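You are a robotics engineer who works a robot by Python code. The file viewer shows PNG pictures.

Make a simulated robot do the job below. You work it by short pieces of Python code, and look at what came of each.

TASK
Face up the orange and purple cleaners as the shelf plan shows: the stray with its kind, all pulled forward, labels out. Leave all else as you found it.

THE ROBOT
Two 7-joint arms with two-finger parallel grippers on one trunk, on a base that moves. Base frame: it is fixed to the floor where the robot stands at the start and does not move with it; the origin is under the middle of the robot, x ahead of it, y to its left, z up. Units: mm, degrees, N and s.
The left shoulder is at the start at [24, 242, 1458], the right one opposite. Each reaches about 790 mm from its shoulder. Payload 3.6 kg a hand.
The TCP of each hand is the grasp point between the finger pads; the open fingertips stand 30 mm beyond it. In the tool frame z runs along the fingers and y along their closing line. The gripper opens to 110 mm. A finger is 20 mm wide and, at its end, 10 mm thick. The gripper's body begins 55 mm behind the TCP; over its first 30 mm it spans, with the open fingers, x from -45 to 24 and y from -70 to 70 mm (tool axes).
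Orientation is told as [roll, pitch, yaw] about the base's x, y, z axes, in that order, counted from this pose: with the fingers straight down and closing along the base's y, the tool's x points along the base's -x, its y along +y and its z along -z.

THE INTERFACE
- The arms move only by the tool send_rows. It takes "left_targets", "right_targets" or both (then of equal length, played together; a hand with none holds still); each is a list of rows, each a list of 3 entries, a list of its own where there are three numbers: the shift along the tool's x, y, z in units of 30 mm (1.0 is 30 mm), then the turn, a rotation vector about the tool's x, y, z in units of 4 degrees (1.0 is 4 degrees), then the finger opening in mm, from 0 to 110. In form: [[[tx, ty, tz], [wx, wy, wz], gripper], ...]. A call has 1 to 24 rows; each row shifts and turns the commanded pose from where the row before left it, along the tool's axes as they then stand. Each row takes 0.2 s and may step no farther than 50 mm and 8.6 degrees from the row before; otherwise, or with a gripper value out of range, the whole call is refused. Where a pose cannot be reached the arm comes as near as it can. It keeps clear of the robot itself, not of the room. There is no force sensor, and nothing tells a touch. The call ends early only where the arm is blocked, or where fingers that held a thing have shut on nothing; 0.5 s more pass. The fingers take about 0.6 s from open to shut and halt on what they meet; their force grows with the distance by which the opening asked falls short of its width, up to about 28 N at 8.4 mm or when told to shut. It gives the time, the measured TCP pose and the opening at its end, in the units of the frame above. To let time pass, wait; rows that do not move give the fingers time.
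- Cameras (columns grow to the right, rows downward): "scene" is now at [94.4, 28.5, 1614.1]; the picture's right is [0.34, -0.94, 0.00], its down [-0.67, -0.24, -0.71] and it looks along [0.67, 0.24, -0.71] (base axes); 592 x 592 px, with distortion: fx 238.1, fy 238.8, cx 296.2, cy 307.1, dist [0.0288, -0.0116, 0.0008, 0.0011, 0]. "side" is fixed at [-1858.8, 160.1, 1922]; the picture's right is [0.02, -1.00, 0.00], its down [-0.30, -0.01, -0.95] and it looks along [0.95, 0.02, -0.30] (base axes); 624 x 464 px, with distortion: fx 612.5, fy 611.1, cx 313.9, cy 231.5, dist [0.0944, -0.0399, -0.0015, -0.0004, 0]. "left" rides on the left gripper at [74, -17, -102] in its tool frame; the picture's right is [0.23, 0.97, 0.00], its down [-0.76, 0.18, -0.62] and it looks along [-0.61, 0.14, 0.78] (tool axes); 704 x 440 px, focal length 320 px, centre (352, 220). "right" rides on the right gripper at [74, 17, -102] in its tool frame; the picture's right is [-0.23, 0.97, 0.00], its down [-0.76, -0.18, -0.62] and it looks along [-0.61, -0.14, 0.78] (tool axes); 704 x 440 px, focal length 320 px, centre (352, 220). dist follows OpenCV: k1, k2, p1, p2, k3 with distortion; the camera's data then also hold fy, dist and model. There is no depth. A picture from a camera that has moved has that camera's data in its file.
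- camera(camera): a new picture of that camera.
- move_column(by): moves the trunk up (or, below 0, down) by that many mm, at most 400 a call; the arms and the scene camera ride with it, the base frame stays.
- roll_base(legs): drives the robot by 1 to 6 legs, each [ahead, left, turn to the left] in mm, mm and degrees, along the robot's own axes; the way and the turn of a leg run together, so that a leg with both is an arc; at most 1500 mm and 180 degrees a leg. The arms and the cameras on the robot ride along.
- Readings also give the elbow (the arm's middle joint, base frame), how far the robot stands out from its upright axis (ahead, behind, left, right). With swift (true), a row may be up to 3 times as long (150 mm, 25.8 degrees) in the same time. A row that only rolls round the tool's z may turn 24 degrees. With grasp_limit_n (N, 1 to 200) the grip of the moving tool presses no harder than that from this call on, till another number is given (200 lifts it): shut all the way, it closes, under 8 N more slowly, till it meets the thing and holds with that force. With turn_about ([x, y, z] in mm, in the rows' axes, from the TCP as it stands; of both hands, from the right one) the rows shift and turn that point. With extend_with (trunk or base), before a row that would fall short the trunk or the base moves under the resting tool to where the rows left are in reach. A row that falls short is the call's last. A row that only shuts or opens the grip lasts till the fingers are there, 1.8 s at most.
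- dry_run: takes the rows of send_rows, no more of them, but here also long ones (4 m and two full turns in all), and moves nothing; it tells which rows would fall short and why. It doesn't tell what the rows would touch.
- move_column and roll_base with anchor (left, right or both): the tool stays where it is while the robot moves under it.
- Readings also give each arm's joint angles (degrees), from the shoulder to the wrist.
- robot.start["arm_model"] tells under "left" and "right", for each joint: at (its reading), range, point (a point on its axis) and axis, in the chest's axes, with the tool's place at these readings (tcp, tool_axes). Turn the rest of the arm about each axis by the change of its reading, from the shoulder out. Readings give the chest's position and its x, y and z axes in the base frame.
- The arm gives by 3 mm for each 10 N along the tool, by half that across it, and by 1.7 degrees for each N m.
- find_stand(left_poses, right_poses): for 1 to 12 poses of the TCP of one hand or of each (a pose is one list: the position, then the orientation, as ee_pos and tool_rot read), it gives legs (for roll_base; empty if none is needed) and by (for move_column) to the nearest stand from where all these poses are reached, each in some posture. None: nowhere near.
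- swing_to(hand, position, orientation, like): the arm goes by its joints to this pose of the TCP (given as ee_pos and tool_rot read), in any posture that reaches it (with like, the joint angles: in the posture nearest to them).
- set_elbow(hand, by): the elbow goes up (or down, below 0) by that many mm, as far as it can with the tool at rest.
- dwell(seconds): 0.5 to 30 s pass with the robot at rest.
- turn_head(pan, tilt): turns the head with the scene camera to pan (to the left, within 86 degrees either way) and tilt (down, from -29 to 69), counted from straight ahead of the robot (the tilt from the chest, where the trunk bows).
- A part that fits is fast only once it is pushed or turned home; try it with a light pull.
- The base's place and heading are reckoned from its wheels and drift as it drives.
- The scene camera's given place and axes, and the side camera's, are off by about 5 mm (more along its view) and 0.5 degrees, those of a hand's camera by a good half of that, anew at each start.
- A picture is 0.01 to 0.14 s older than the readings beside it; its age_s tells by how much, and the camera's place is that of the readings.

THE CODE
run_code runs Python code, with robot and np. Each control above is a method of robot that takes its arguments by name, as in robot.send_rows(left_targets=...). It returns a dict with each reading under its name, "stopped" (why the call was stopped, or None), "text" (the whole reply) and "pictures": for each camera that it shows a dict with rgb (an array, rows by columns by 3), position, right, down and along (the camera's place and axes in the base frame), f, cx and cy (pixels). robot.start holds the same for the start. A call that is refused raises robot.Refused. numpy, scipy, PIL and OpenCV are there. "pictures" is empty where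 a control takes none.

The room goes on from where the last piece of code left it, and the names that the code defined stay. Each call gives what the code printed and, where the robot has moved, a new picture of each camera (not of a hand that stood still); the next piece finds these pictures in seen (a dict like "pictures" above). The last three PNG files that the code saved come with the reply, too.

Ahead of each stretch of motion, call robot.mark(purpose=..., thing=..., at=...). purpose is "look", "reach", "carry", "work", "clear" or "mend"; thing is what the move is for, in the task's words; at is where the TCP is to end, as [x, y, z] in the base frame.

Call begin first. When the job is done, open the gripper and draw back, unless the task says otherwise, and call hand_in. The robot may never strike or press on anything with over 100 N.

Request:
begin()

```text
The code runs in /workdir/runs/start0.
time: 0.0
left_ee_pos: [224.4, 345.7, 999.5]
left_tool_rot: [0.1, 0.1, 0.0]
left_gripper_width: 110.0
left_joint angles: [-22.8, 43.5, -7.7, 120.3, 67.3, -103.3, 58.0]
left_elbow: [-43.0, 457.4, 1236.2]
right_ee_pos: [284.0, 21.7, 1400.1]
right_tool_rot: [0.0, 0.0, 0.1]
right_gripper_width: 110.1
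right_joint angles: [125.0, 9.5, -96.8, 109.7, 150.5, -94.3, 123.2]
right_elbow: [284.7, -264.9, 1630.4]
trunk travel left (down, up): [-571.0, 192.0]
robot x, y, heading: [0.3, -0.6, 0.0]
stands out: [361.0, 282.0, 531.0, 324.0]
chest position: [4.9, 0.8, 1457.9]
chest axes: [[0.9999, 0.0, -0.0112], [0.0, 1.0, -0.0002], [0.0112, 0.0002, 0.9999]]
head pan, tilt: [19.7, 45.0]
at 0 s; pictures: scene, right, left, side
```

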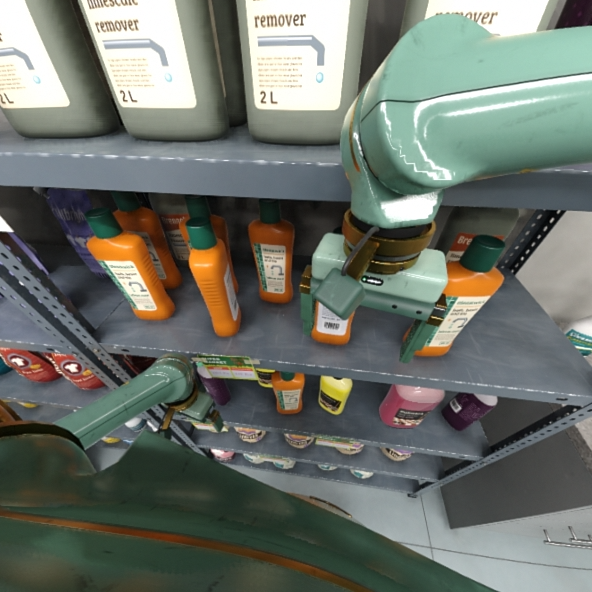

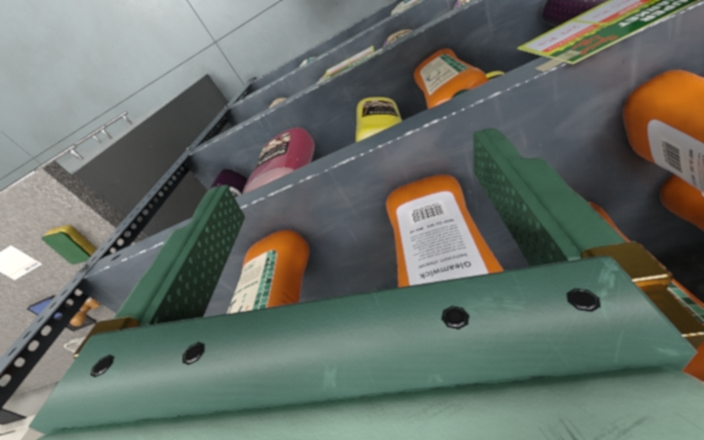

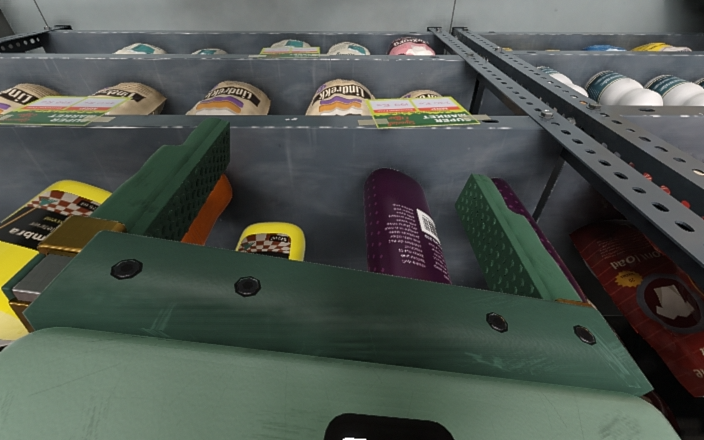

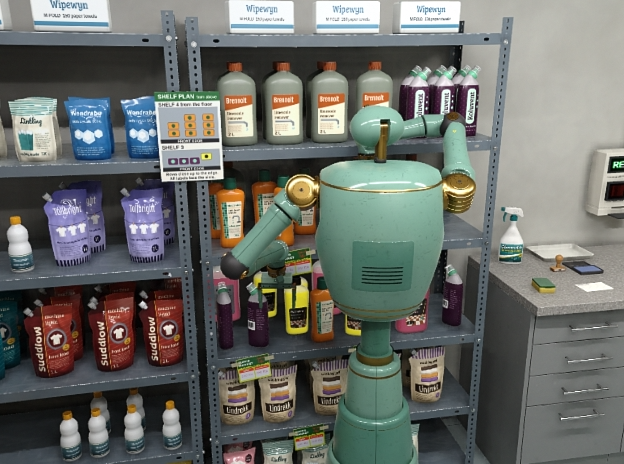

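```python
from PIL import Image
import cv2, json
S=robot.start
print(S.keys())
for k,v in S['pictures'].items():
    print(k,{a:b for a,b in v.items() if a!='rgb'})
print(json.dumps(S['arm_model'],default=str))
def crop(p,box,s,name):
    im=Image.fromarray(p['rgb']).crop(box)
    im=im.resize((int(im.width*s),int(im.height*s)),Image.LANCZOS); im.save(name)
crop(S['pictures']['side'],(140,80,240,190),9,'a.png')
crop(S['pictures']['side'],(190,150,500,400),4,'b.png')
```

```text
dict_keys(['stopped', 'text', 'time', 'left_ee_pos', 'left_tool_rot', 'left_gripper_width', 'left_joint angles', 'left_elbow', 'right_ee_pos', 'right_tool_rot', 'right_gripper_width', 'right_joint angles', 'right_elbow', 'trunk travel left (down, up)', 'robot x, y, heading', 'stands out', 'chest position', 'chest axes', 'head pan, tilt', 'pictures', 'arm_model'])
scene {'position': array([  94.4,   28.5, 1614.1]), 'right': array([ 3.367e-01, -9.416e-01,  1.000e-04]), 'down': array([-0.6663, -0.2383, -0.7066]), 'along': array([ 0.6654,  0.2378, -0.7076]), 'f': 238.1, 'cx': 296.2, 'cy': 307.1, 'fy': 238.8, 'dist': array([ 0.0288, -0.0116,  0.0008,  0.0011,  0.    ]), 'model': 'radial', 'age_s': 0.041}
right {'position': array([ 211.9,   39.3, 1503.7]), 'right': array([ 2.277e-01,  9.738e-01, -7.000e-04]), 'down': array([ 0.7623, -0.1778,  0.6223]), 'along': array([ 0.6058, -0.1422, -0.7828]), 'f': 319.8, 'cx': 352.0, 'cy': 220.0, 'age_s': 0.044}
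left {'position': array([ 150.9,  328.4, 1102.4]), 'right': array([-2.278e-01,  9.737e-01, -8.000e-04]), 'down': array([0.7618, 0.1788, 0.6227]), 'along': array([ 0.6064,  0.1412, -0.7825]), 'f': 319.8, 'cx': 352.0, 'cy': 220.0, 'age_s': 0.044}
side {'position': array([-1858.8,   160.1,  1922. ]), 'right': array([ 0.0248, -0.9997,  0.    ]), 'down': array([-0.2991, -0.0074, -0.9542]), 'along': array([ 0.9539,  0.0237, -0.2992]), 'f': 612.5, 'cx': 313.9, 'cy': 231.5, 'fy': 611.1, 'dist': array([ 0.0944, -0.0399, -0.0015, -0.0004,  0.    ]), 'model': 'radial', 'age_s': 0.042}
{"left": {"at": [-22.84, 43.51, -7.71, 120.33, 67.33, -103.31, 57.97], "range": [[-66.0, 170.0], [-23.0, 147.0], [-147.0, 147.0], [2.0, 144.0], [-164.0, 164.0], [-164.0, 164.0], [-172.0, 172.0]], "point": [[19.6, 173.4, 0.3], [19.6, 241.5, 0.3], [-6.7, 305.9, -62.3], [-42.5, 453.5, -221.9], [46.2, 429.6, -251.9], [222.4, 345.1, -265.1], [223.0, 345.1, -320.1]], "axis": [[0.0, -1.0, -0.0002], [0.9217, 0.0001, -0.3879], [0.2813, -0.6887, 0.6683], [-0.3883, -0.7186, -0.577], [-0.8995, 0.4317, 0.0677], [-0.7396, -0.4596, 0.4916], [-0.0112, -0.0006, 0.9999]], "slides": [false, false, false, false, false, false, false], "tcp": [224.5, 345.2, -455.1], "tool_axes": [[-0.9999, -0.0002, -0.0112], [-0.0002, 1.0, 0.0006], [0.0112, 0.0006, -0.9999]]}, "right": {"at": [125.04, 9.55, -96.85, 109.7, 150.52, -94.34, 123.23], "range": [[-66.0, 170.0], [-23.0, 147.0], [-147.0, 147.0], [2.0, 144.0], [-164.0, 164.0], [-164.0, 164.0], [-172.0, 172.0]], "point": [[19.6, -173.9, 0.2], [19.6, -241.9, 0.2], [95.2, -257.5, 53.2], [277.4, -265.2, 176.8], [294.2, -170.0, 174.5], [278.3, 21.5, 136.6], [279.0, 21.5, 81.6]], "axis": [[0.0, -1.0, -0.0002], [0.5744, 0.0001, -0.8186], [0.8073, -0.166, 0.5664], [-0.5541, 0.1174, 0.8241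], [-0.0808, 0.9777, -0.1936], [0.7304, 0.4746, -0.4912], [0.0118, 0.0008, -0.9999]], "slides": [false, false, false, false, false, false, false], "tcp": [280.6, 21.6, -53.4], "tool_axes": [[-0.9999, 0.0003, -0.0118], [0.0003, 1.0, 0.0008], [0.0118, 0.0008, -0.9999]]}}
at 0 s; pictures: a.png, b.png
```

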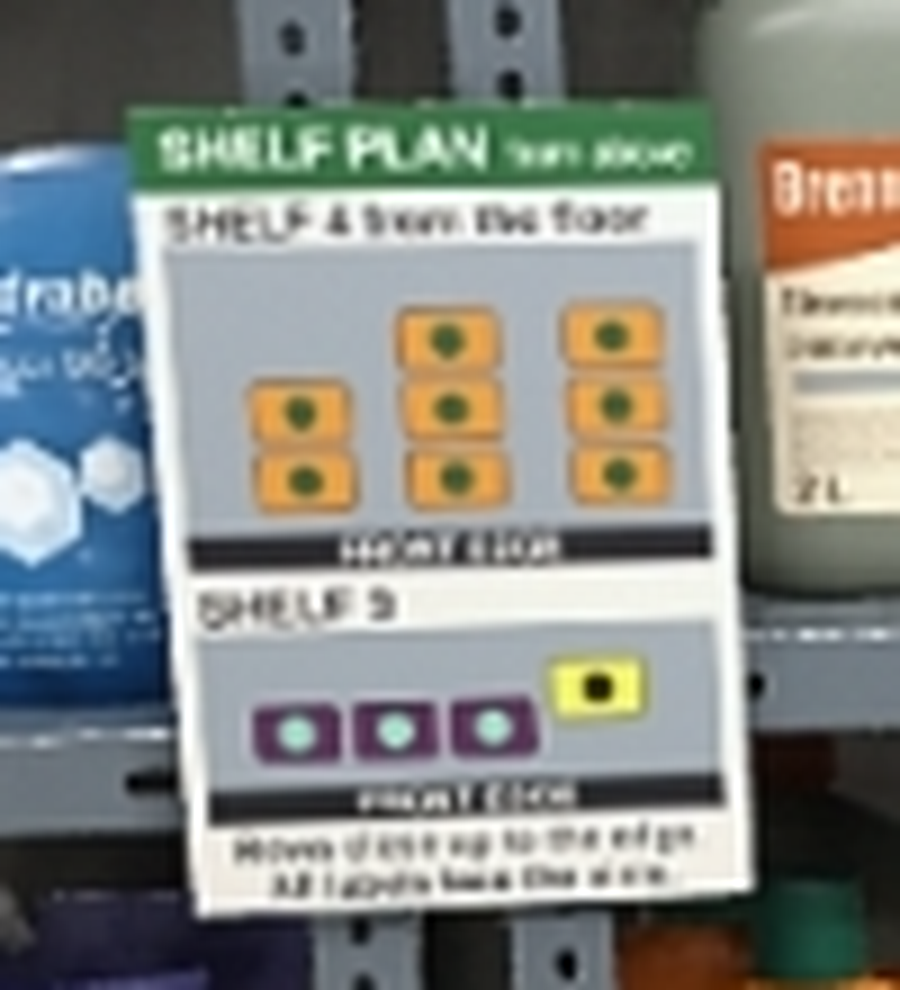

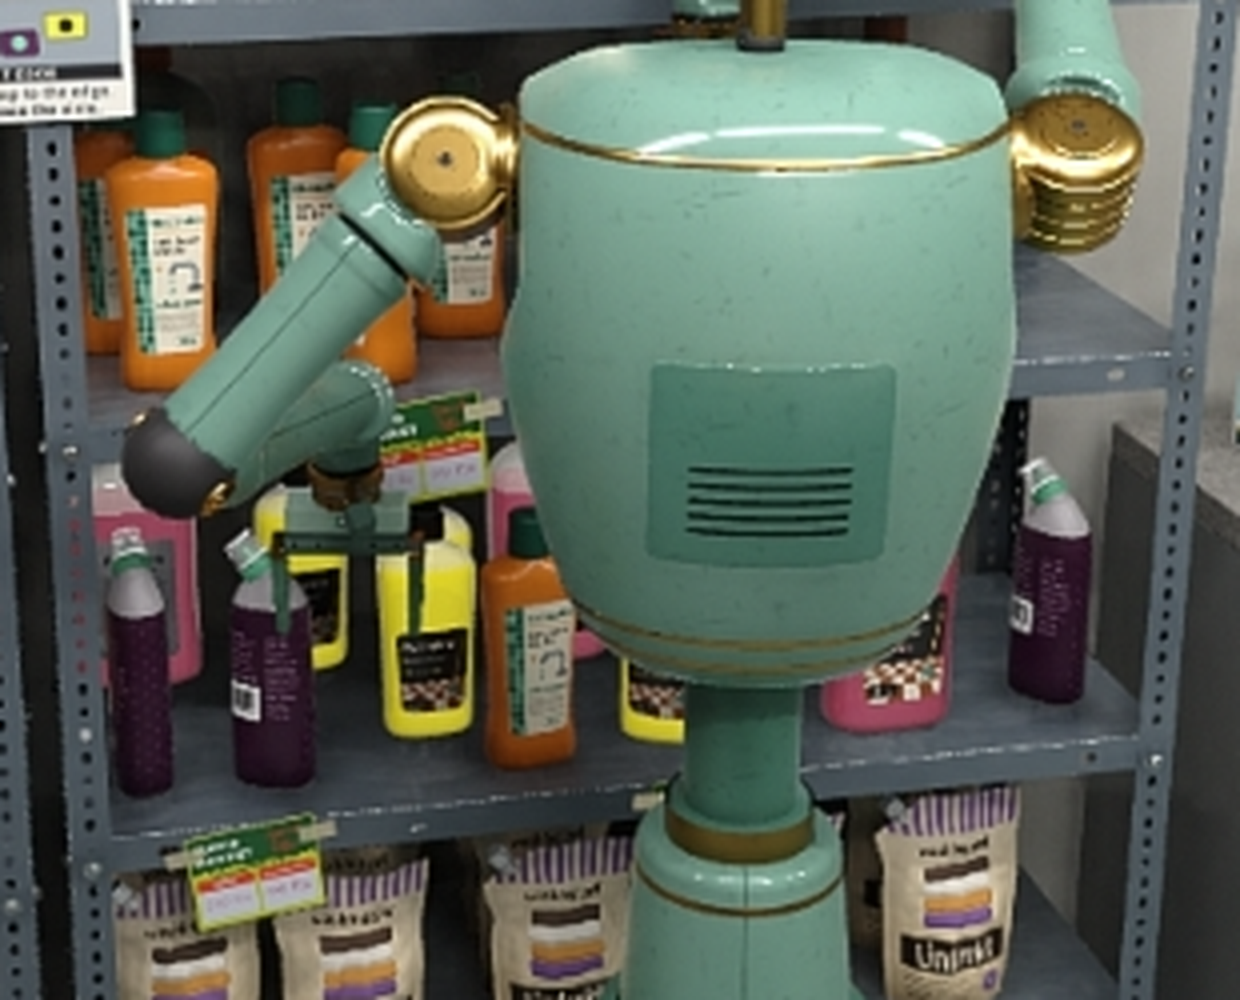

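```python
def KD(p):
    K=np.array([[p['f'],0,p['cx']],[0,p.get('fy',p['f']),p['cy']],[0,0,1.]])
    D=np.array(p.get('dist',np.zeros(5)),float)
    return K,D
def Rc(p): return np.array([p['right'],p['down'],p['along']])
def ray(p,uv):
    K,D=KD(p)
    x=cv2.undistortPointsIter(np.array([[uv]],float),K,D,None,None,(3,100,1e-9))[0,0]
    d=Rc(p).T@np.array([x[0],x[1],1.]); return np.array(p['position'],float),d/np.linalg.norm(d)
def proj(p,X):
    K,D=KD(p); X=np.atleast_2d(np.array(X,float))
    c=(X-p['position'])@Rc(p).T
    return cv2.projectPoints(c.reshape(-1,1,3),np.zeros(3),np.zeros(3),K,D)[0].reshape(-1,2)
def onz(p,uv,z):
    o,d=ray(p,uv); return o+d*(z-o[2])/d[2]
def tri(*obs):
    A=np.zeros((3,3));b=np.zeros(3);rs=[]
    for p,uv in obs:
        o,d=ray(p,uv);M=np.eye(3)-np.outer(d,d);A+=M;b+=M@o;rs.append((o,M))
    X=np.linalg.solve(A,b)
    return X,[round(float(np.linalg.norm(M@(X-o))),1) for o,M in rs]
from PIL import ImageDraw
def crop(p,box,s,name,grid=20,pts=None):
    im=Image.fromarray(p['rgb']).crop(box)
    im=im.resize((int(im.width*s),int(im.height*s)),Image.BICUBIC)
    d=ImageDraw.Draw(im)
    if grid:
        for u in range(-(-box[0]//grid)*grid,box[2],grid):
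            x=(u+.5-box[0])*s; d.line([x,0,x,8],fill='red'); d.text((x+2,8),str(u),fill='red')
            for v in range(-(-box[1]//grid)*grid,box[3],grid):
                y=(v+.5-box[1])*s; d.line([x-2,y,x+2,y],fill='cyan'); d.line([x,y-2,x,y+2],fill='cyan')
        for v in range(-(-box[1]//grid)*grid,box[3],grid):
            y=(v+.5-box[1])*s; d.line([0,y,8,y],fill='red'); d.text((10,y-5),str(v),fill='red')
    if pts is not None:
        for u,v in pts:
            x=(u+.5-box[0])*s;y=(v+.5-box[1])*s; d.ellipse([x-1.5,y-1.5,x+1.5,y+1.5],fill='lime')
    im.save(name)
np.set_printoptions(precision=1,suppress=True)
P0=S['pictures']
crop(P0['scene'],(0,150,320,470),3.5,'a.png')
crop(P0['scene'],(272,170,592,490),3.5,'b.png')
crop(P0['side'],(150,0,530,464),2.6,'c.png')
```

```text
at 0 s; pictures: a.png, b.png, c.png
```

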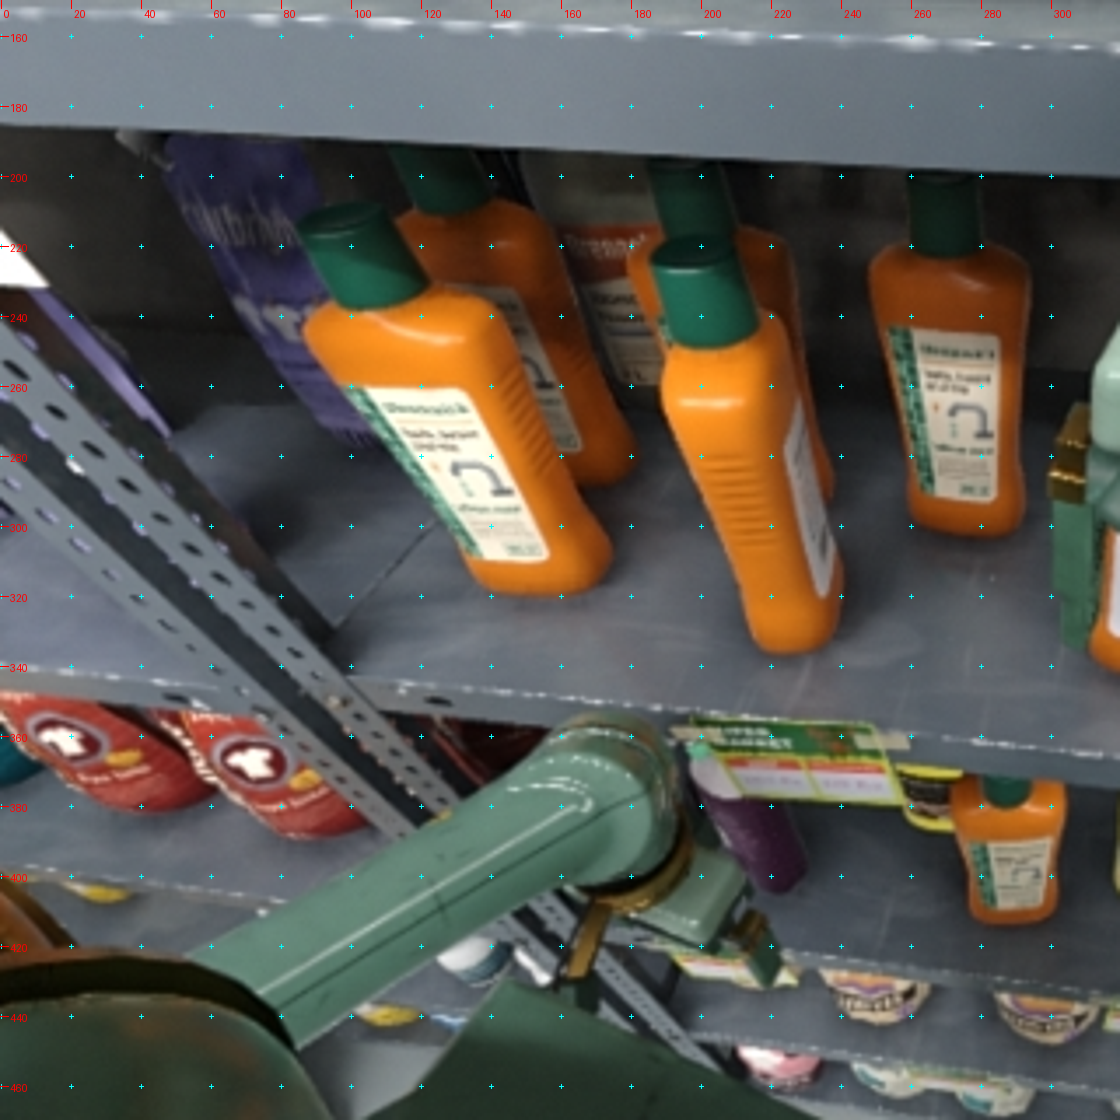

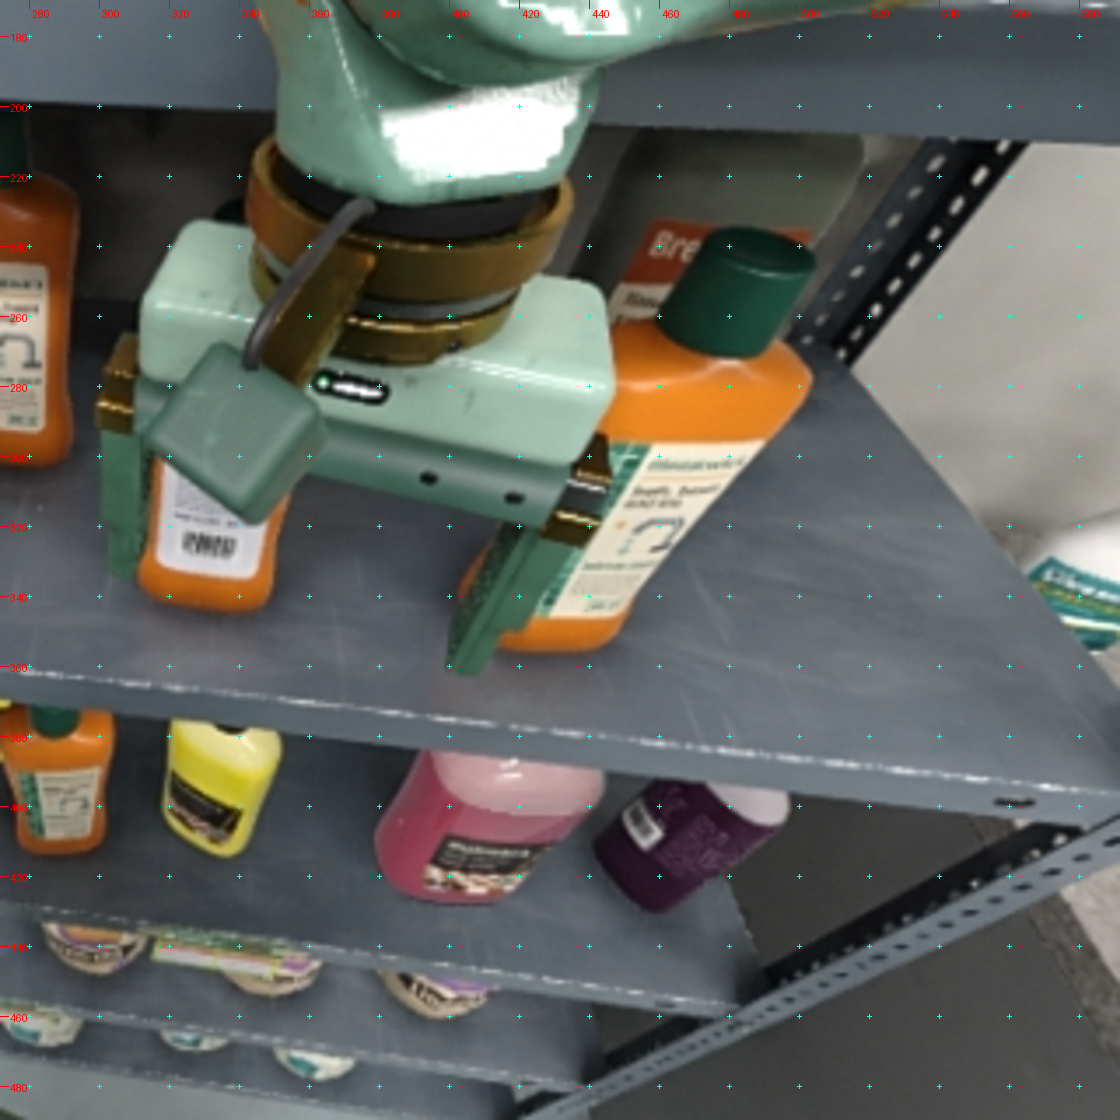

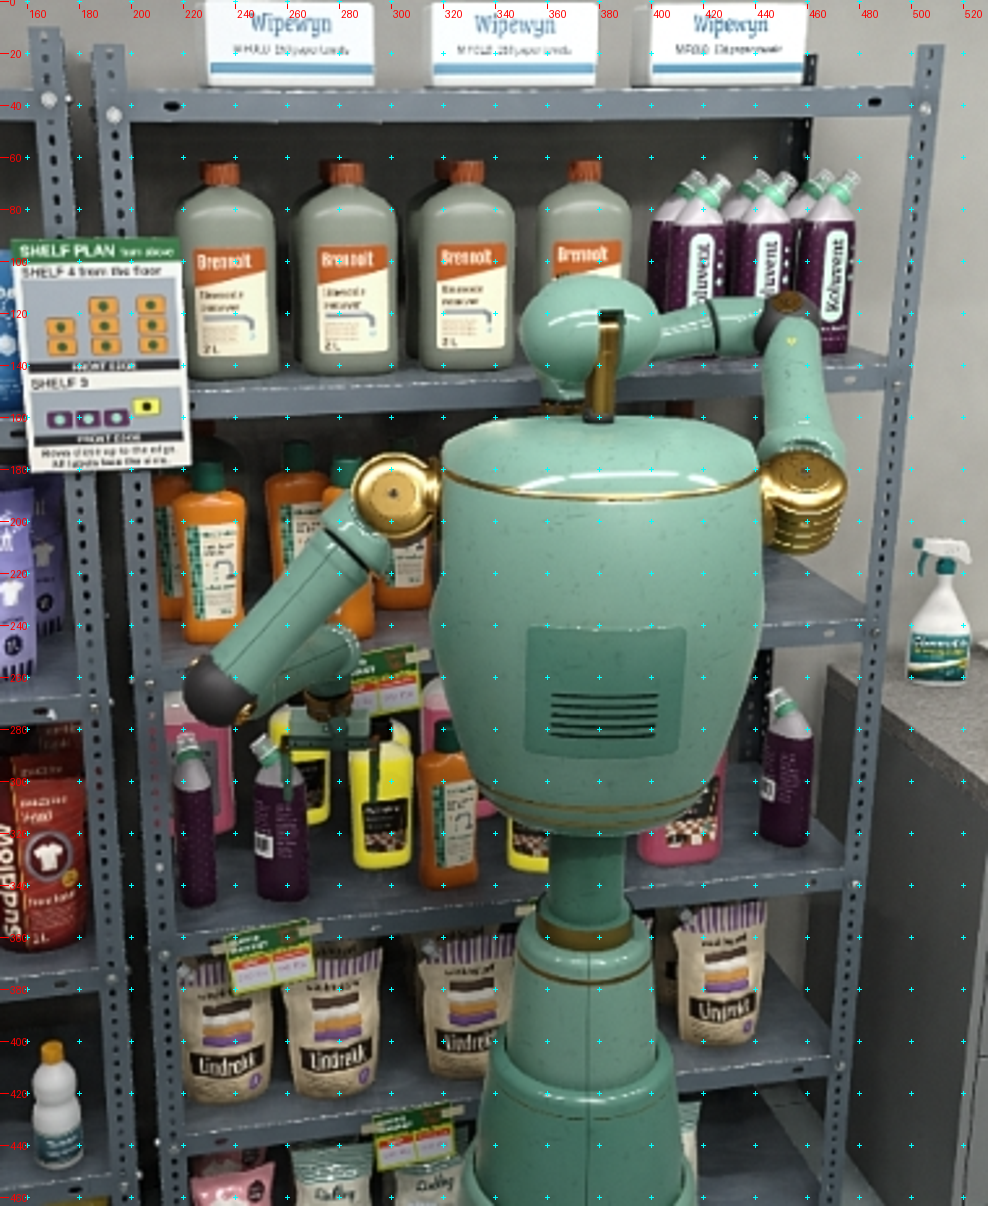

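```python
sc,sd,L0,R0=P0['scene'],P0['side'],P0['left'],P0['right']
print('slot4R',tri((sc,(561.5,398.5)),(sd,(468.7,243))))
print('bolt4L',tri((sc,(96,350)),(sd,(207,262.5))))
print('slot3R',tri((sc,(462,456)),(sd,(462.5,339))))
print('bolt3L',tri((L0,(548,112)),(sd,(213,367))))
print('capA1',tri((sc,(98,211)),(sd,(229,177.5))))
print('capB1',tri((sc,(198,222)),(sd,(283,176))))
# edges
def line_plane(p,a,b):
    o,d1=ray(p,a);_,d2=ray(p,b);n=np.cross(d1,d2);n/=np.linalg.norm(n);return n,n@o
def isect(l1,l2):
    d=np.cross(l1[0],l2[0]);d/=d[1]
    X=np.linalg.solve(np.array([l1[0],l2[0],[0,1,0]]),[l1[1],l2[1],0]);return X,np.round(d,4).tolist()
print('s4',isect(line_plane(sc,(120,345),(560,394)),line_plane(sd,(300,247),(480,238))))
print('s3',isect(line_plane(sc,(240,425),(480,455)),line_plane(sd,(220,358),(470,333))))
print('s5',isect(line_plane(sc,(10,153.5),(310,163)),line_plane(sd,(225,149),(485,140))))
crop(L0,(0,0,704,330),2,'a.png');crop(R0,(0,0,704,400),2,'b.png')
```

```text
slot4R (array([ 471.8, -395.1, 1146.8]), [1.1, 1.1])
bolt4L (array([ 251.6,  602.4, 1132.6]), [5.5, 5.5])
slot3R (array([ 475.5, -401.8,  723.6]), [0.1, 0.1])
bolt3L (array([233.8, 597.3, 713.6]), [3.1, 3.1])
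capA1 (array([ 392.9,  533.9, 1422.8]), [3.3, 3.3])
capB1 (array([ 420.5,  332.3, 1423.2]), [4.4, 4.4])
s4 (array([ 376.2,    0. , 1174.3]), [-0.2335, 1.0, 0.0177])
s3 (array([382.2,   0. , 747.3]), [-0.2385, 1.0, 0.0012])
s5 (array([ 254.2,    0. , 1576.6]), [-0.268, 1.0, 0.0074])
at 0 s; pictures: a.png, b.png
```

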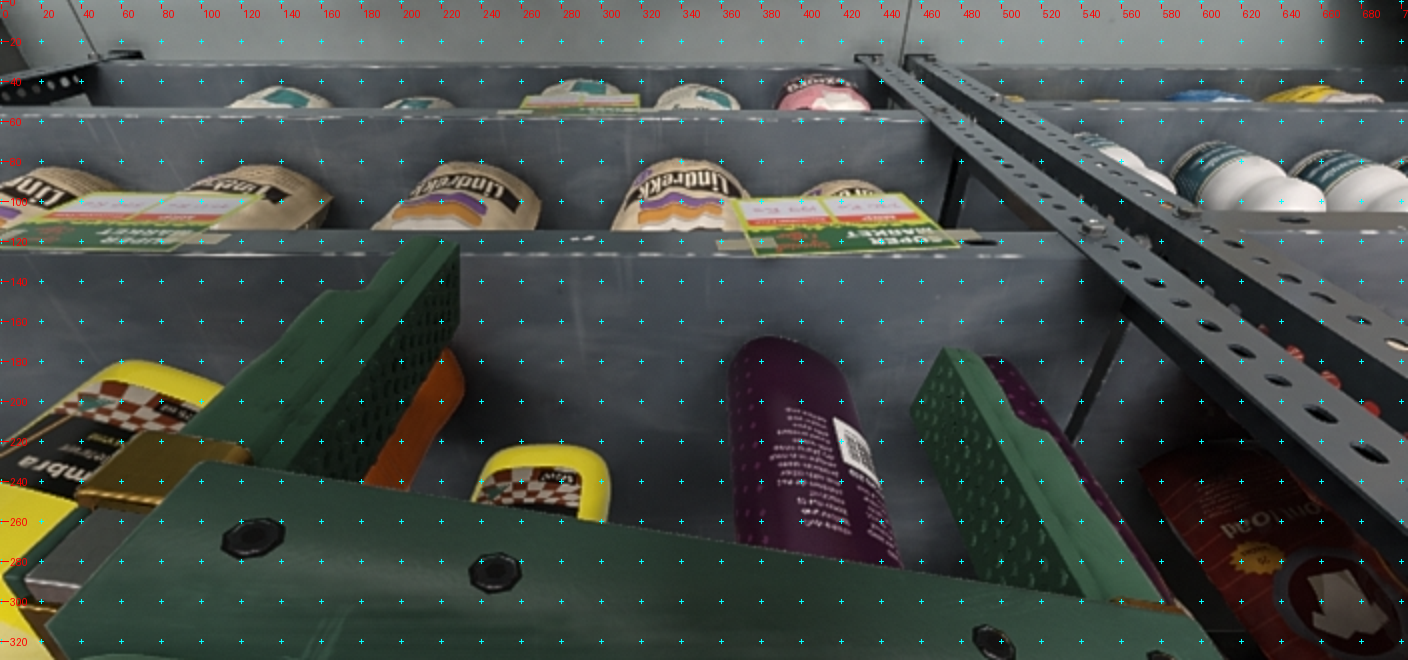

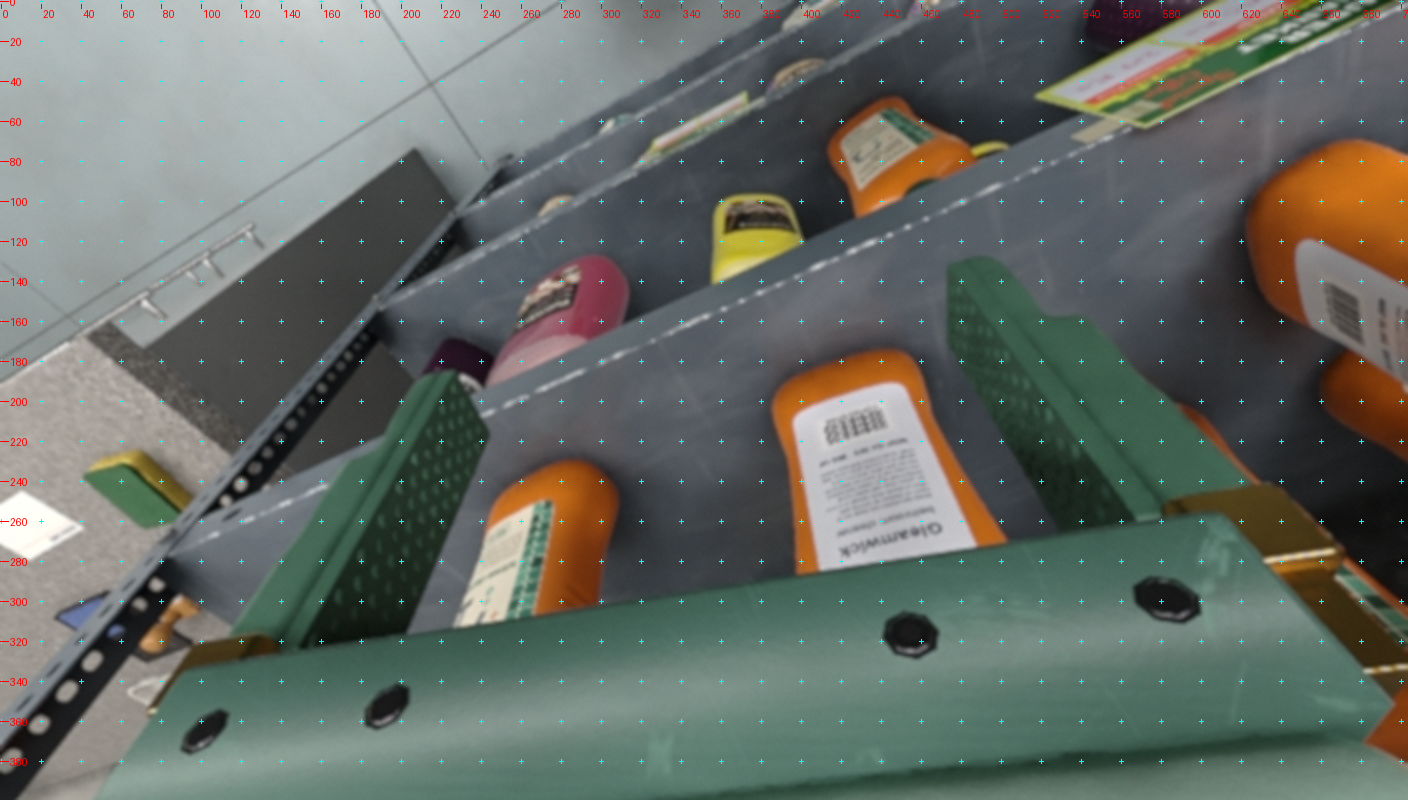

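```python
TH=np.radians(13.25); D0=371.
def axes():
    return np.array([np.cos(TH),np.sin(TH),0]),np.array([-np.sin(TH),np.cos(TH),0])
def toS(X):
    n,t=axes();X=np.array(X,float);return np.array([X@n-D0,X@t,X[2]])
def toB(q):
    n,t=axes();return n*(q[0]+D0)+t*q[1]+np.array([0,0,q[2]])
def ond(p,uv,d=0):
    n,t=axes();o,r=ray(p,uv);return o+r*(D0+d-o@n)/(r@n)
for nm,p,uv in [('s5top',sc,(160,158)),('s5bot',sc,(160,193)),('s4top',sc,(280,361.5)),('s4bot',sc,(280,371)),('s4top',sc,(560,394)),('s4top',sc,(120,345)),('s3top',sc,(340,438)),('s3top',L0,(300,127)),('s4top',R0,(400,136)),('s5top',sd,(300,146)),('s5bot',sd,(300,156.5)),('postL',sd,(210,240)),('postR',sd,(482,240)),('plan',sd,(154,91)),('plan',sd,(223,179)),('tag',sc,(197,355)),('tag',sc,(257,380))]:
    print(nm,toS(ond(p,uv)))
for nm,uv in [('A1',(153,319)),('A2',(171,288)),('B1',(226,337)),('B2',(234,296)),('C',(276,303)),('D',(331,344)),('E',(430,356))]:
    print(nm,toS(onz(sc,uv,1165)))
for nm,uv in [('A1',(98,211)),('B1',(198,222)),('C',(269,198)),('E',(489,242))]:
    print(nm,'cap',toS(onz(sc,uv,1421)))
for nm,uv in [('p1',(225,348)),('p2',(259,346)),('y1',(297,334)),('o',(323,341)),('y2',(353,335)),('pink',(411,332)),('p3',(452,325)),('y0',(268,317)),('pink0',(230,321))]:
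    print(nm,toS(onz(sd,uv,742)))
for nm,uv in [('p2',(222,404)),('y1',(267,387)),('o',(289,413)),('y2',(330,413)),('pink',(400,427)),('p3',(458,430))]:
    print(nm,toS(onz(sc,uv,742)))
for nm,uv in [('p2',(385,168)),('y1',(272,222)),('p1',(495,177))]:
    print(nm,toS(onz(L0,uv,742)))
print(toS(S['left_ee_pos']),toS(S['right_ee_pos']))
```

```text
s5top [  -0.   181.4 1545.1]
s5bot [   0.   196.8 1509.4]
s4top [   0.    71.6 1171.5]
s4bot [  -0.    73.5 1132.2]
s4top [  -0.  -481.7 1158.5]
s4top [   0.   430.6 1176.9]
s3top [   0.  -109.7  741.6]
s3top [  0.  223.3 739.2]
s4top [   0.   -28.5 1168.5]
s5top [  -0.   183.6 1558.6]
s5bot [   0.   183.9 1520.9]
postL [  -0.   517.1 1227.5]
postR [   0.  -550.4 1155.5]
plan [  -0.   669.5 1754.2]
plan [  -0.   460.5 1450.7]
tag [   0.   257.4 1165.4]
tag [   0.   132.6 1079. ]
A1 [  90.8  410.5 1165. ]
A2 [ 209.9  423.3 1165. ]
B1 [  55.6  210.1 1165. ]
B2 [ 197.1  233.7 1165. ]
C [ 182.5  112.4 1165. ]
D [  63.   -36.9 1165. ]
E [  55.9 -252.3 1165. ]
A1 cap [ 130.2  425.9 1421. ]
B1 cap [ 109.9  223.5 1421. ]
C cap [ 232.1  120.2 1421. ]
E cap [  93.2 -251.7 1421. ]
p1 [ 86.9 477.3 742. ]
p2 [ 74.7 342.9 742. ]
y1 [146.1 174.7 742. ]
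o [ 63.   81.8 742. ]
y2 [ 89.5 -52.5 742. ]
pink [  67.4 -299.   742. ]
p3 [  95.8 -495.1  742. ]
y0 [334.8 271.4 742. ]
pink0 [329.6 439.3 742. ]
p2 [ 65.1 318.  742. ]
y1 [147.4 167.1 742. ]
o [ 60.2  69.5 742. ]
y2 [ 76.9 -75.9 742. ]
pink [  58.6 -313.7  742. ]
p3 [  72.5 -505.4  742. ]
p2 [ 53.2 326.6 742. ]
y1 [141.5 168.5 742. ]
p1 [ 66.6 470.4 742. ]
[-73.3 285.1 999.5] [ -89.6  -44.  1400.1]
at 0 s; pictures: none, as the robot has not moved
```

```python
from scipy.spatial.transform import Rotation as Rot
from scipy.optimize import least_squares
AM=S['arm_model']
RB=np.diag([-1.,1,-1])
def rpy2R(r): return Rot.from_euler('xyz',r,degrees=True).as_matrix()@RB
def R2rpy(R): return Rot.from_matrix(R@RB).as_euler('xyz',degrees=True)
def rodr(a,th):
    K=np.array([[0,-a[2],a[1]],[a[2],0,-a[0]],[-a[1],a[0],0]]);return np.eye(3)+np.sin(th)*K+(1-np.cos(th))*K@K
AMn={h:dict(at=np.array(m['at']),pt=np.array(m['point']),ax=np.array([np.array(a)/np.linalg.norm(a) for a in m['axis']]),tcp=np.array(m['tcp']),R=np.array(m['tool_axes']).T,rg=np.array(m['range'])) for h,m in AM.items()}
def fk(h,q):
    m=AMn[h];R=np.eye(3);t=np.zeros(3);pts=[]
    for i in range(7):
        p=m['pt'][i];pts.append(R@p+t)
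        Ri=rodr(m['ax'][i],np.radians(q[i]-m['at'][i]))
        t=R@(p-Ri@p)+t;R=R@Ri
    return R@m['tcp']+t,R@m['R'],np.array(pts)
def ik(h,p,R,q0,w=0.02):
    m=AMn[h];q0=np.clip(np.array(q0,float),m['rg'][:,0]+1,m['rg'][:,1]-1)
    def f(q):
        a,b,_=fk(h,q);return np.r_[a-p,200*Rot.from_matrix(b@R.T).as_rotvec(),w*(q-q0)]
    r=least_squares(f,q0,bounds=(m['rg'][:,0],m['rg'][:,1]))
    return r.x,np.linalg.norm(r.fun[:6])
def Rh(yaw,pitch=0,roll=0):  # level hand, camera below; pitch>0 = pointing down
    return rpy2R([0,-90+pitch,yaw])@rodr([0,0,1],np.radians(roll))
rng=np.random.default_rng(0)
for h,sg in(('left',1),('right',-1)):
    for roll in (0,180):
        print(h,roll)
        for q5,q6,q7 in [(60,-60,60),(-60,60,-60),(120,60,0),(-120,-60,0)]:
            q,e=ik(h,np.array([500,sg*200,-58.]),Rh(0,8,roll),[20,35,-20,110,q5,q6,q7])
            print(q,round(e,1),fk(h,q)[2][3])
```

```text
left 0
[ 30.   25.  -25.1 132.3  21.2 -91.2  62.9] 0.0 [ 186.4  362.3 -235.8]
[ 20.9 -23.    3.1 132.3  14.8 -82.    4.8] 0.1 [ 149.7  121.1 -258.1]
[  61.5   50.8  -64.8  132.3  151.3   94.  -133.7] 0.0 [216.9 466.5 -92.6]
[ 21.3  -6.8  -5.5 132.3  16.2 -85.3  24.2] 0.0 [ 159.1  201.7 -277.4]
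left 180
[ 18.5 -23.    7.4 131.6  22.1 -74.3 172. ] 26.0 [ 138.8  123.1 -264.2]
[  35.3   33.5  -32.9  132.3   23.   -92.3 -106.1] 0.1 [ 195.2  400.4 -204.9]
[ 27.8  20.3 -21.5 132.3 146.8  90.5   3.5] 0.0 [ 181.8  339.8 -249.1]
[ 47.5  44.6 -48.4 132.3  25.7 -93.6 -89.7] 0.0 [ 207.9  444.9 -145.7]
right 0
[ 30.   24.9 -25.1 132.3  21.2 -91.3  62.9] 0.0 [ 186.7 -362.2 -236. ]
[ 20.9 -23.    3.  132.3  14.7 -82.    4.9] 0.1 [ 149.7 -121.4 -258.2]
[  61.5   50.7  -64.8  132.3  151.3   94.1 -133.8] 0.0 [ 217.1 -466.7  -92.9]
[ 21.3  -6.9  -5.5 132.3  16.1 -85.3  24.1] 0.0 [ 159.1 -201.4 -277.5]
right 180
[ 18.5 -23.    7.3 131.6  22.1 -74.3 172. ] 26.2 [ 138.7 -123.4 -264.3]
[  35.3   33.3  -32.8  132.3   23.   -92.5 -106.2] 0.1 [ 195.4 -400.  -205.5]
[ 27.8  20.2 -21.6 132.3 146.7  90.5   3.4] 0.0 [ 181.9 -339.7 -249.4]
[ 47.5  44.4 -48.4 132.3  25.7 -93.7 -89.8] 0.0 [ 208.2 -444.7 -146.3]
at 0 s; pictures: none, as the robot has not moved
```

```python
def show(r):
    global last
    last=r
    print('stopped:',r['stopped'],'t',r['time'],'base',r['robot x, y, heading'],'chestS',toS(r['chest position']))
    for h in('left','right'):
        print(h,'S',toS(r[h+'_ee_pos']),'rot',r[h+'_tool_rot'],'grip',r[h+'_gripper_width'],'q',r[h+'_joint angles'],'elbS',toS(r[h+'_elbow']))
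def RS(yaw,pitch=0,roll=0): return Rh(yaw+np.degrees(TH),pitch,roll)
robot.mark(purpose='reach',thing='orange cleaners on shelf 4',at=toB([-95,-340,1395]).tolist())
r=robot.roll_base(legs=[[-180,0,13.25]]);show(r)
r=robot.swing_to(hand='right',position=toB([-95,-340,1395]).tolist(),orientation=R2rpy(RS(0,10)).tolist(),like=[25,40,-20,130,21,-91,63]);show(r)
robot.mark(purpose='look',thing='shelf plan and cleaners',at=r['right_ee_pos'])
r=robot.turn_head(pan=12,tilt=25);show(r)
```

```text
stopped: None t 2.1 base [-174.1, -21.4, 13.0] chestS [-540.9   20.8 1456.5]
left S [-321.1  366.5 1000.1] rot [0.0, 0.1, 13.0] grip 110.0 q [-22.9, 43.5, -7.7, 120.4, 67.4, -103.3, 58.0] elbS [-586.6  476.4 1236.6]
right S [-260.1   42.3 1400.5] rot [0.0, -0.1, 13.0] grip 110.1 q [125.1, 9.5, -96.8, 109.7, 150.6, -94.4, 123.2] elbS [-265.9 -243.6 1632.1]
stopped: None t 6.3 base [-174.1, -21.4, 13.0] chestS [-543.3   19.7 1458.3]
left S [-320.8  364.8  999.6] rot [0.0, 0.0, 13.1] grip 110.0 q [-22.9, 43.4, -7.6, 120.4, 67.4, -103.5, 57.9] elbS [-587.2  475.2 1238.5]
right S [ -95.7 -340.5 1395.1] rot [-0.3, -80.0, 13.7] grip 110.1 q [-5.1, 82.9, 2.3, 137.8, 23.8, -56.4, 91.9] elbS [-500.3 -531.7 1418.5]
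stopped: None t 7.5 base [-174.1, -21.4, 13.0] chestS [-543.1   19.8 1458.3]
left S [-320.8  364.8  999.5] rot [0.0, 0.0, 13.1] grip 110.0 q [-22.9, 43.4, -7.6, 120.4, 67.4, -103.5, 57.9] elbS [-587.2  475.2 1238.5]
right S [ -94.4 -340.2 1393.9] rot [0.3, -79.9, 13.0] grip 110.1 q [-4.8, 82.8, 2.0, 137.7, 23.8, -56.3, 91.9] elbS [-500.3 -531.7 1418.5]
at 8 s; pictures: scene, right, left, side
```

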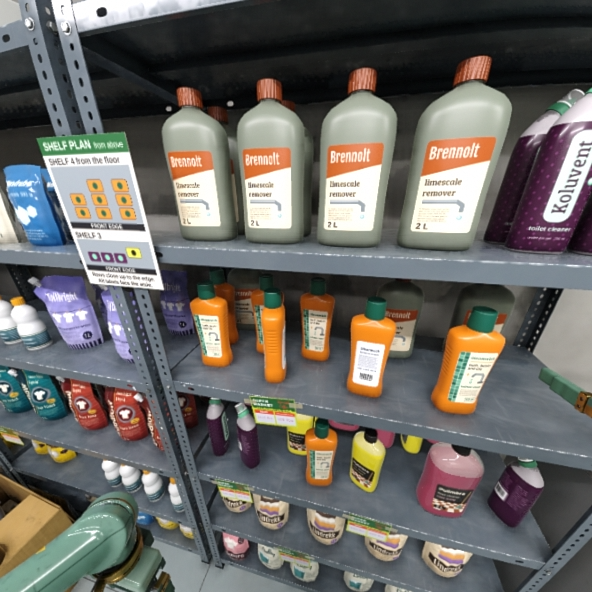

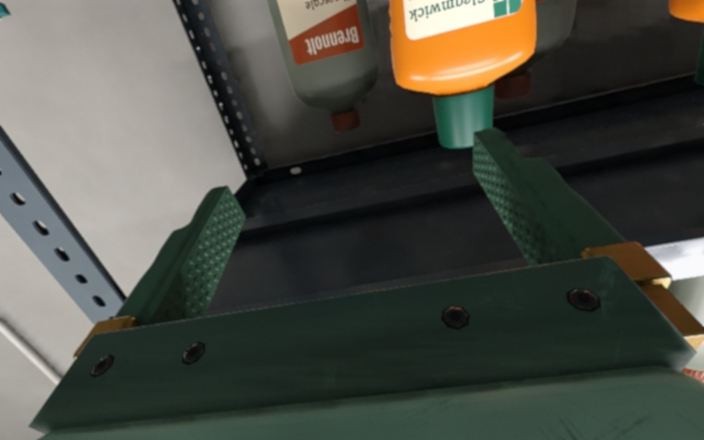

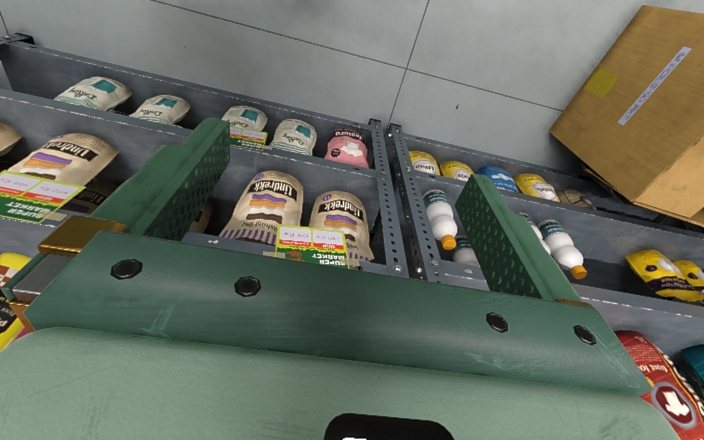

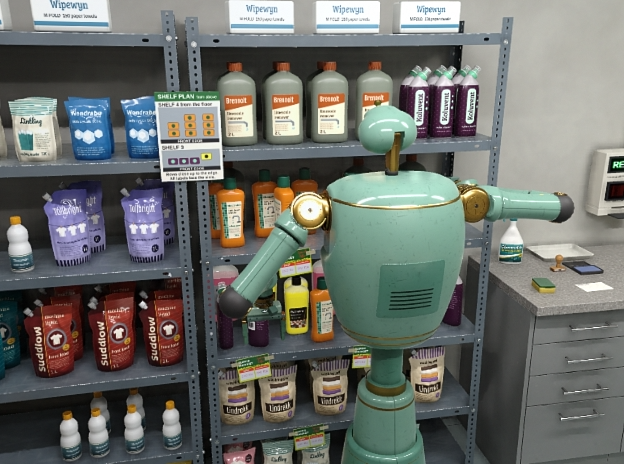

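```python
P1=dict(seen); sc1=P1['scene']
def rect_d(p,d,s0,s1,z0,z1,k):
    ss=np.arange(s0,s1,-1/k);zz=np.arange(z1,z0,-1/k)
    SS,ZZ=np.meshgrid(ss,zz);n,t=axes()
    X=(d+D0)*n+SS[...,None]*t+ZZ[...,None]*np.array([0,0,1.])
    uv=proj(p,X.reshape(-1,3)).reshape(*SS.shape,2).astype(np.float32)
    return cv2.remap(p['rgb'],uv[...,0],uv[...,1],cv2.INTER_CUBIC)
for a,b in [((36,138),(154,91.5)),((126,131.5),(219,91)),((164,290),(223.5,178.5)),((90,283),(161.5,181))]:
    X,e=tri((sc1,a),(sd,b));print(toS(X),e)
Image.fromarray(np.hstack([rect_d(sc1,-8,700,430,1420,1780,2.6),rect_d(sd,-8,700,430,1420,1780,2.6)])).save('a.png')
crop(sc1,(170,250,530,430),4,'b.png')
crop(sc1,(180,380,560,560),4,'c.png')
```

```text
[  24.5  670.9 1749.4] [1.2, 1.2]
[  25.9  457.7 1750.2] [0.3, 0.3]
[  19.3  456.8 1445. ] [3.2, 3.2]
[  22.2  670.2 1445.1] [2.4, 2.4]
at 8 s; pictures: a.png, b.png, c.png
```

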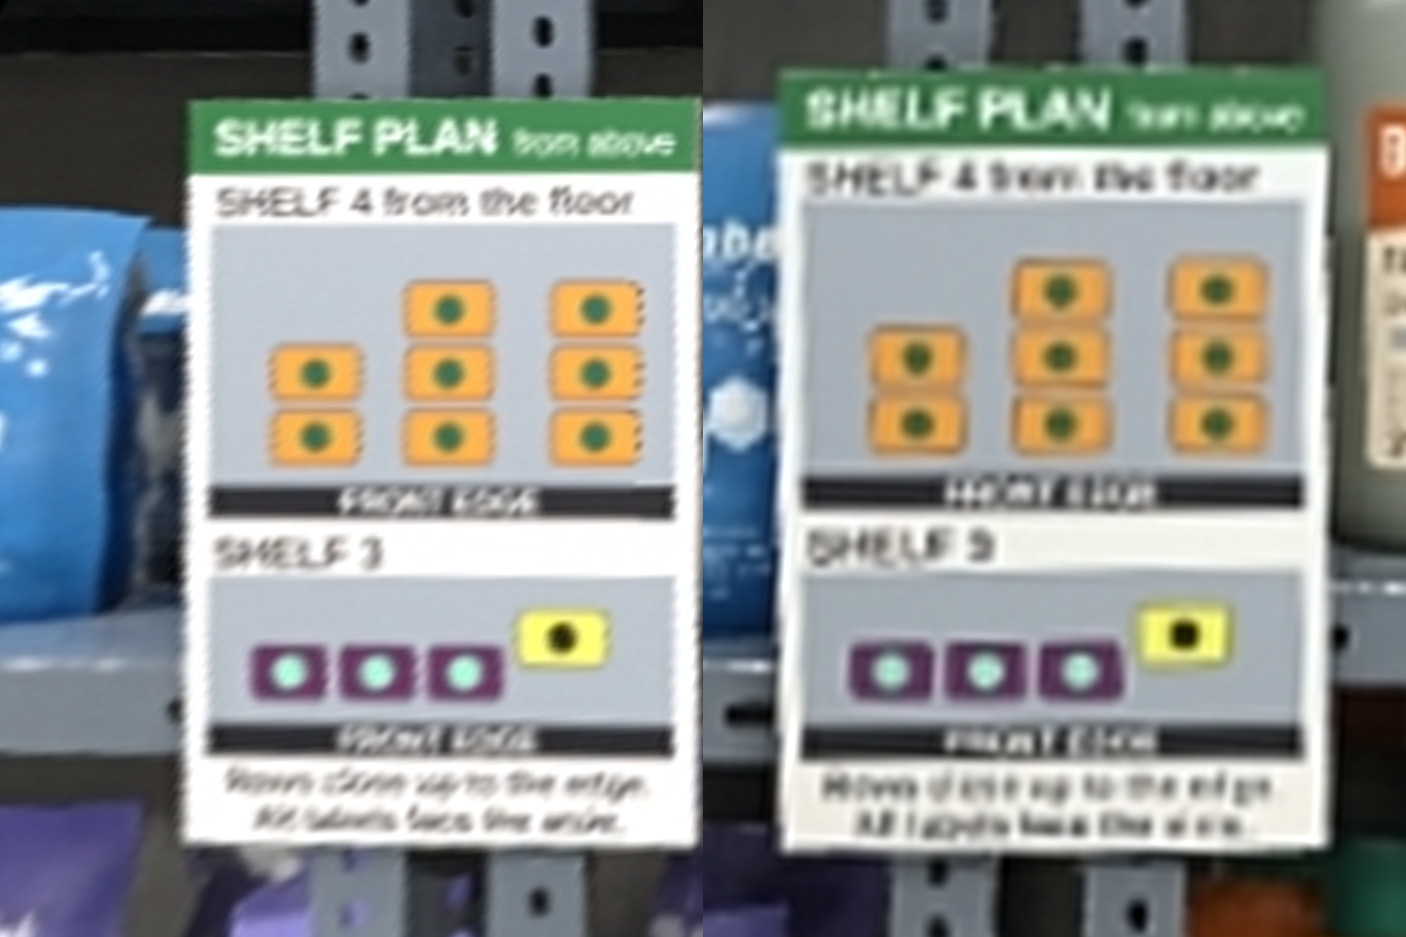

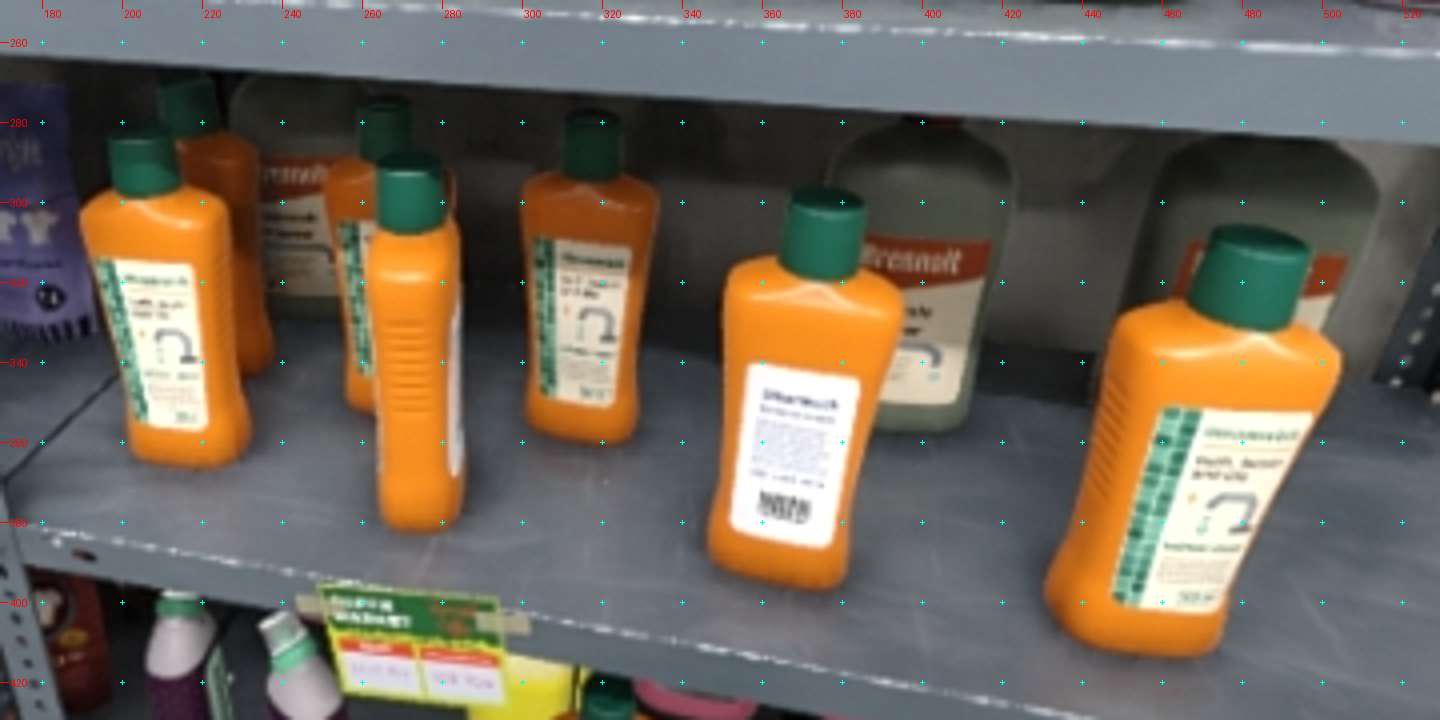

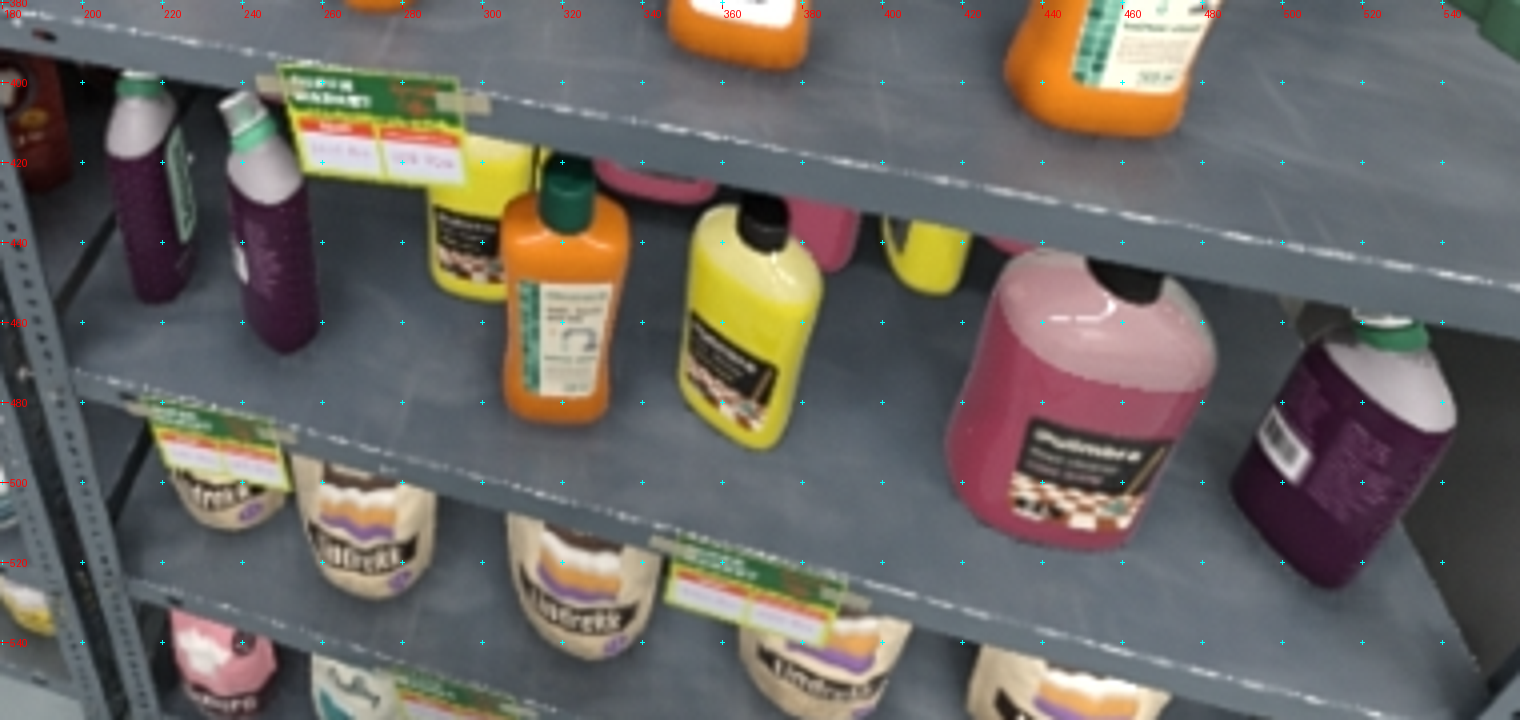

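```python
sd1=P1['side'];R1=P1['right'];L1=P1['left']
crop(sd1,(180,130,360,400),5,'a.png',grid=10)
crop(R1,(160,0,704,290),2.6,'b.png')
crop(sc1,(292,220,592,592),3.4,'c.png')
```

```text
at 8 s; pictures: a.png, b.png, c.png
```

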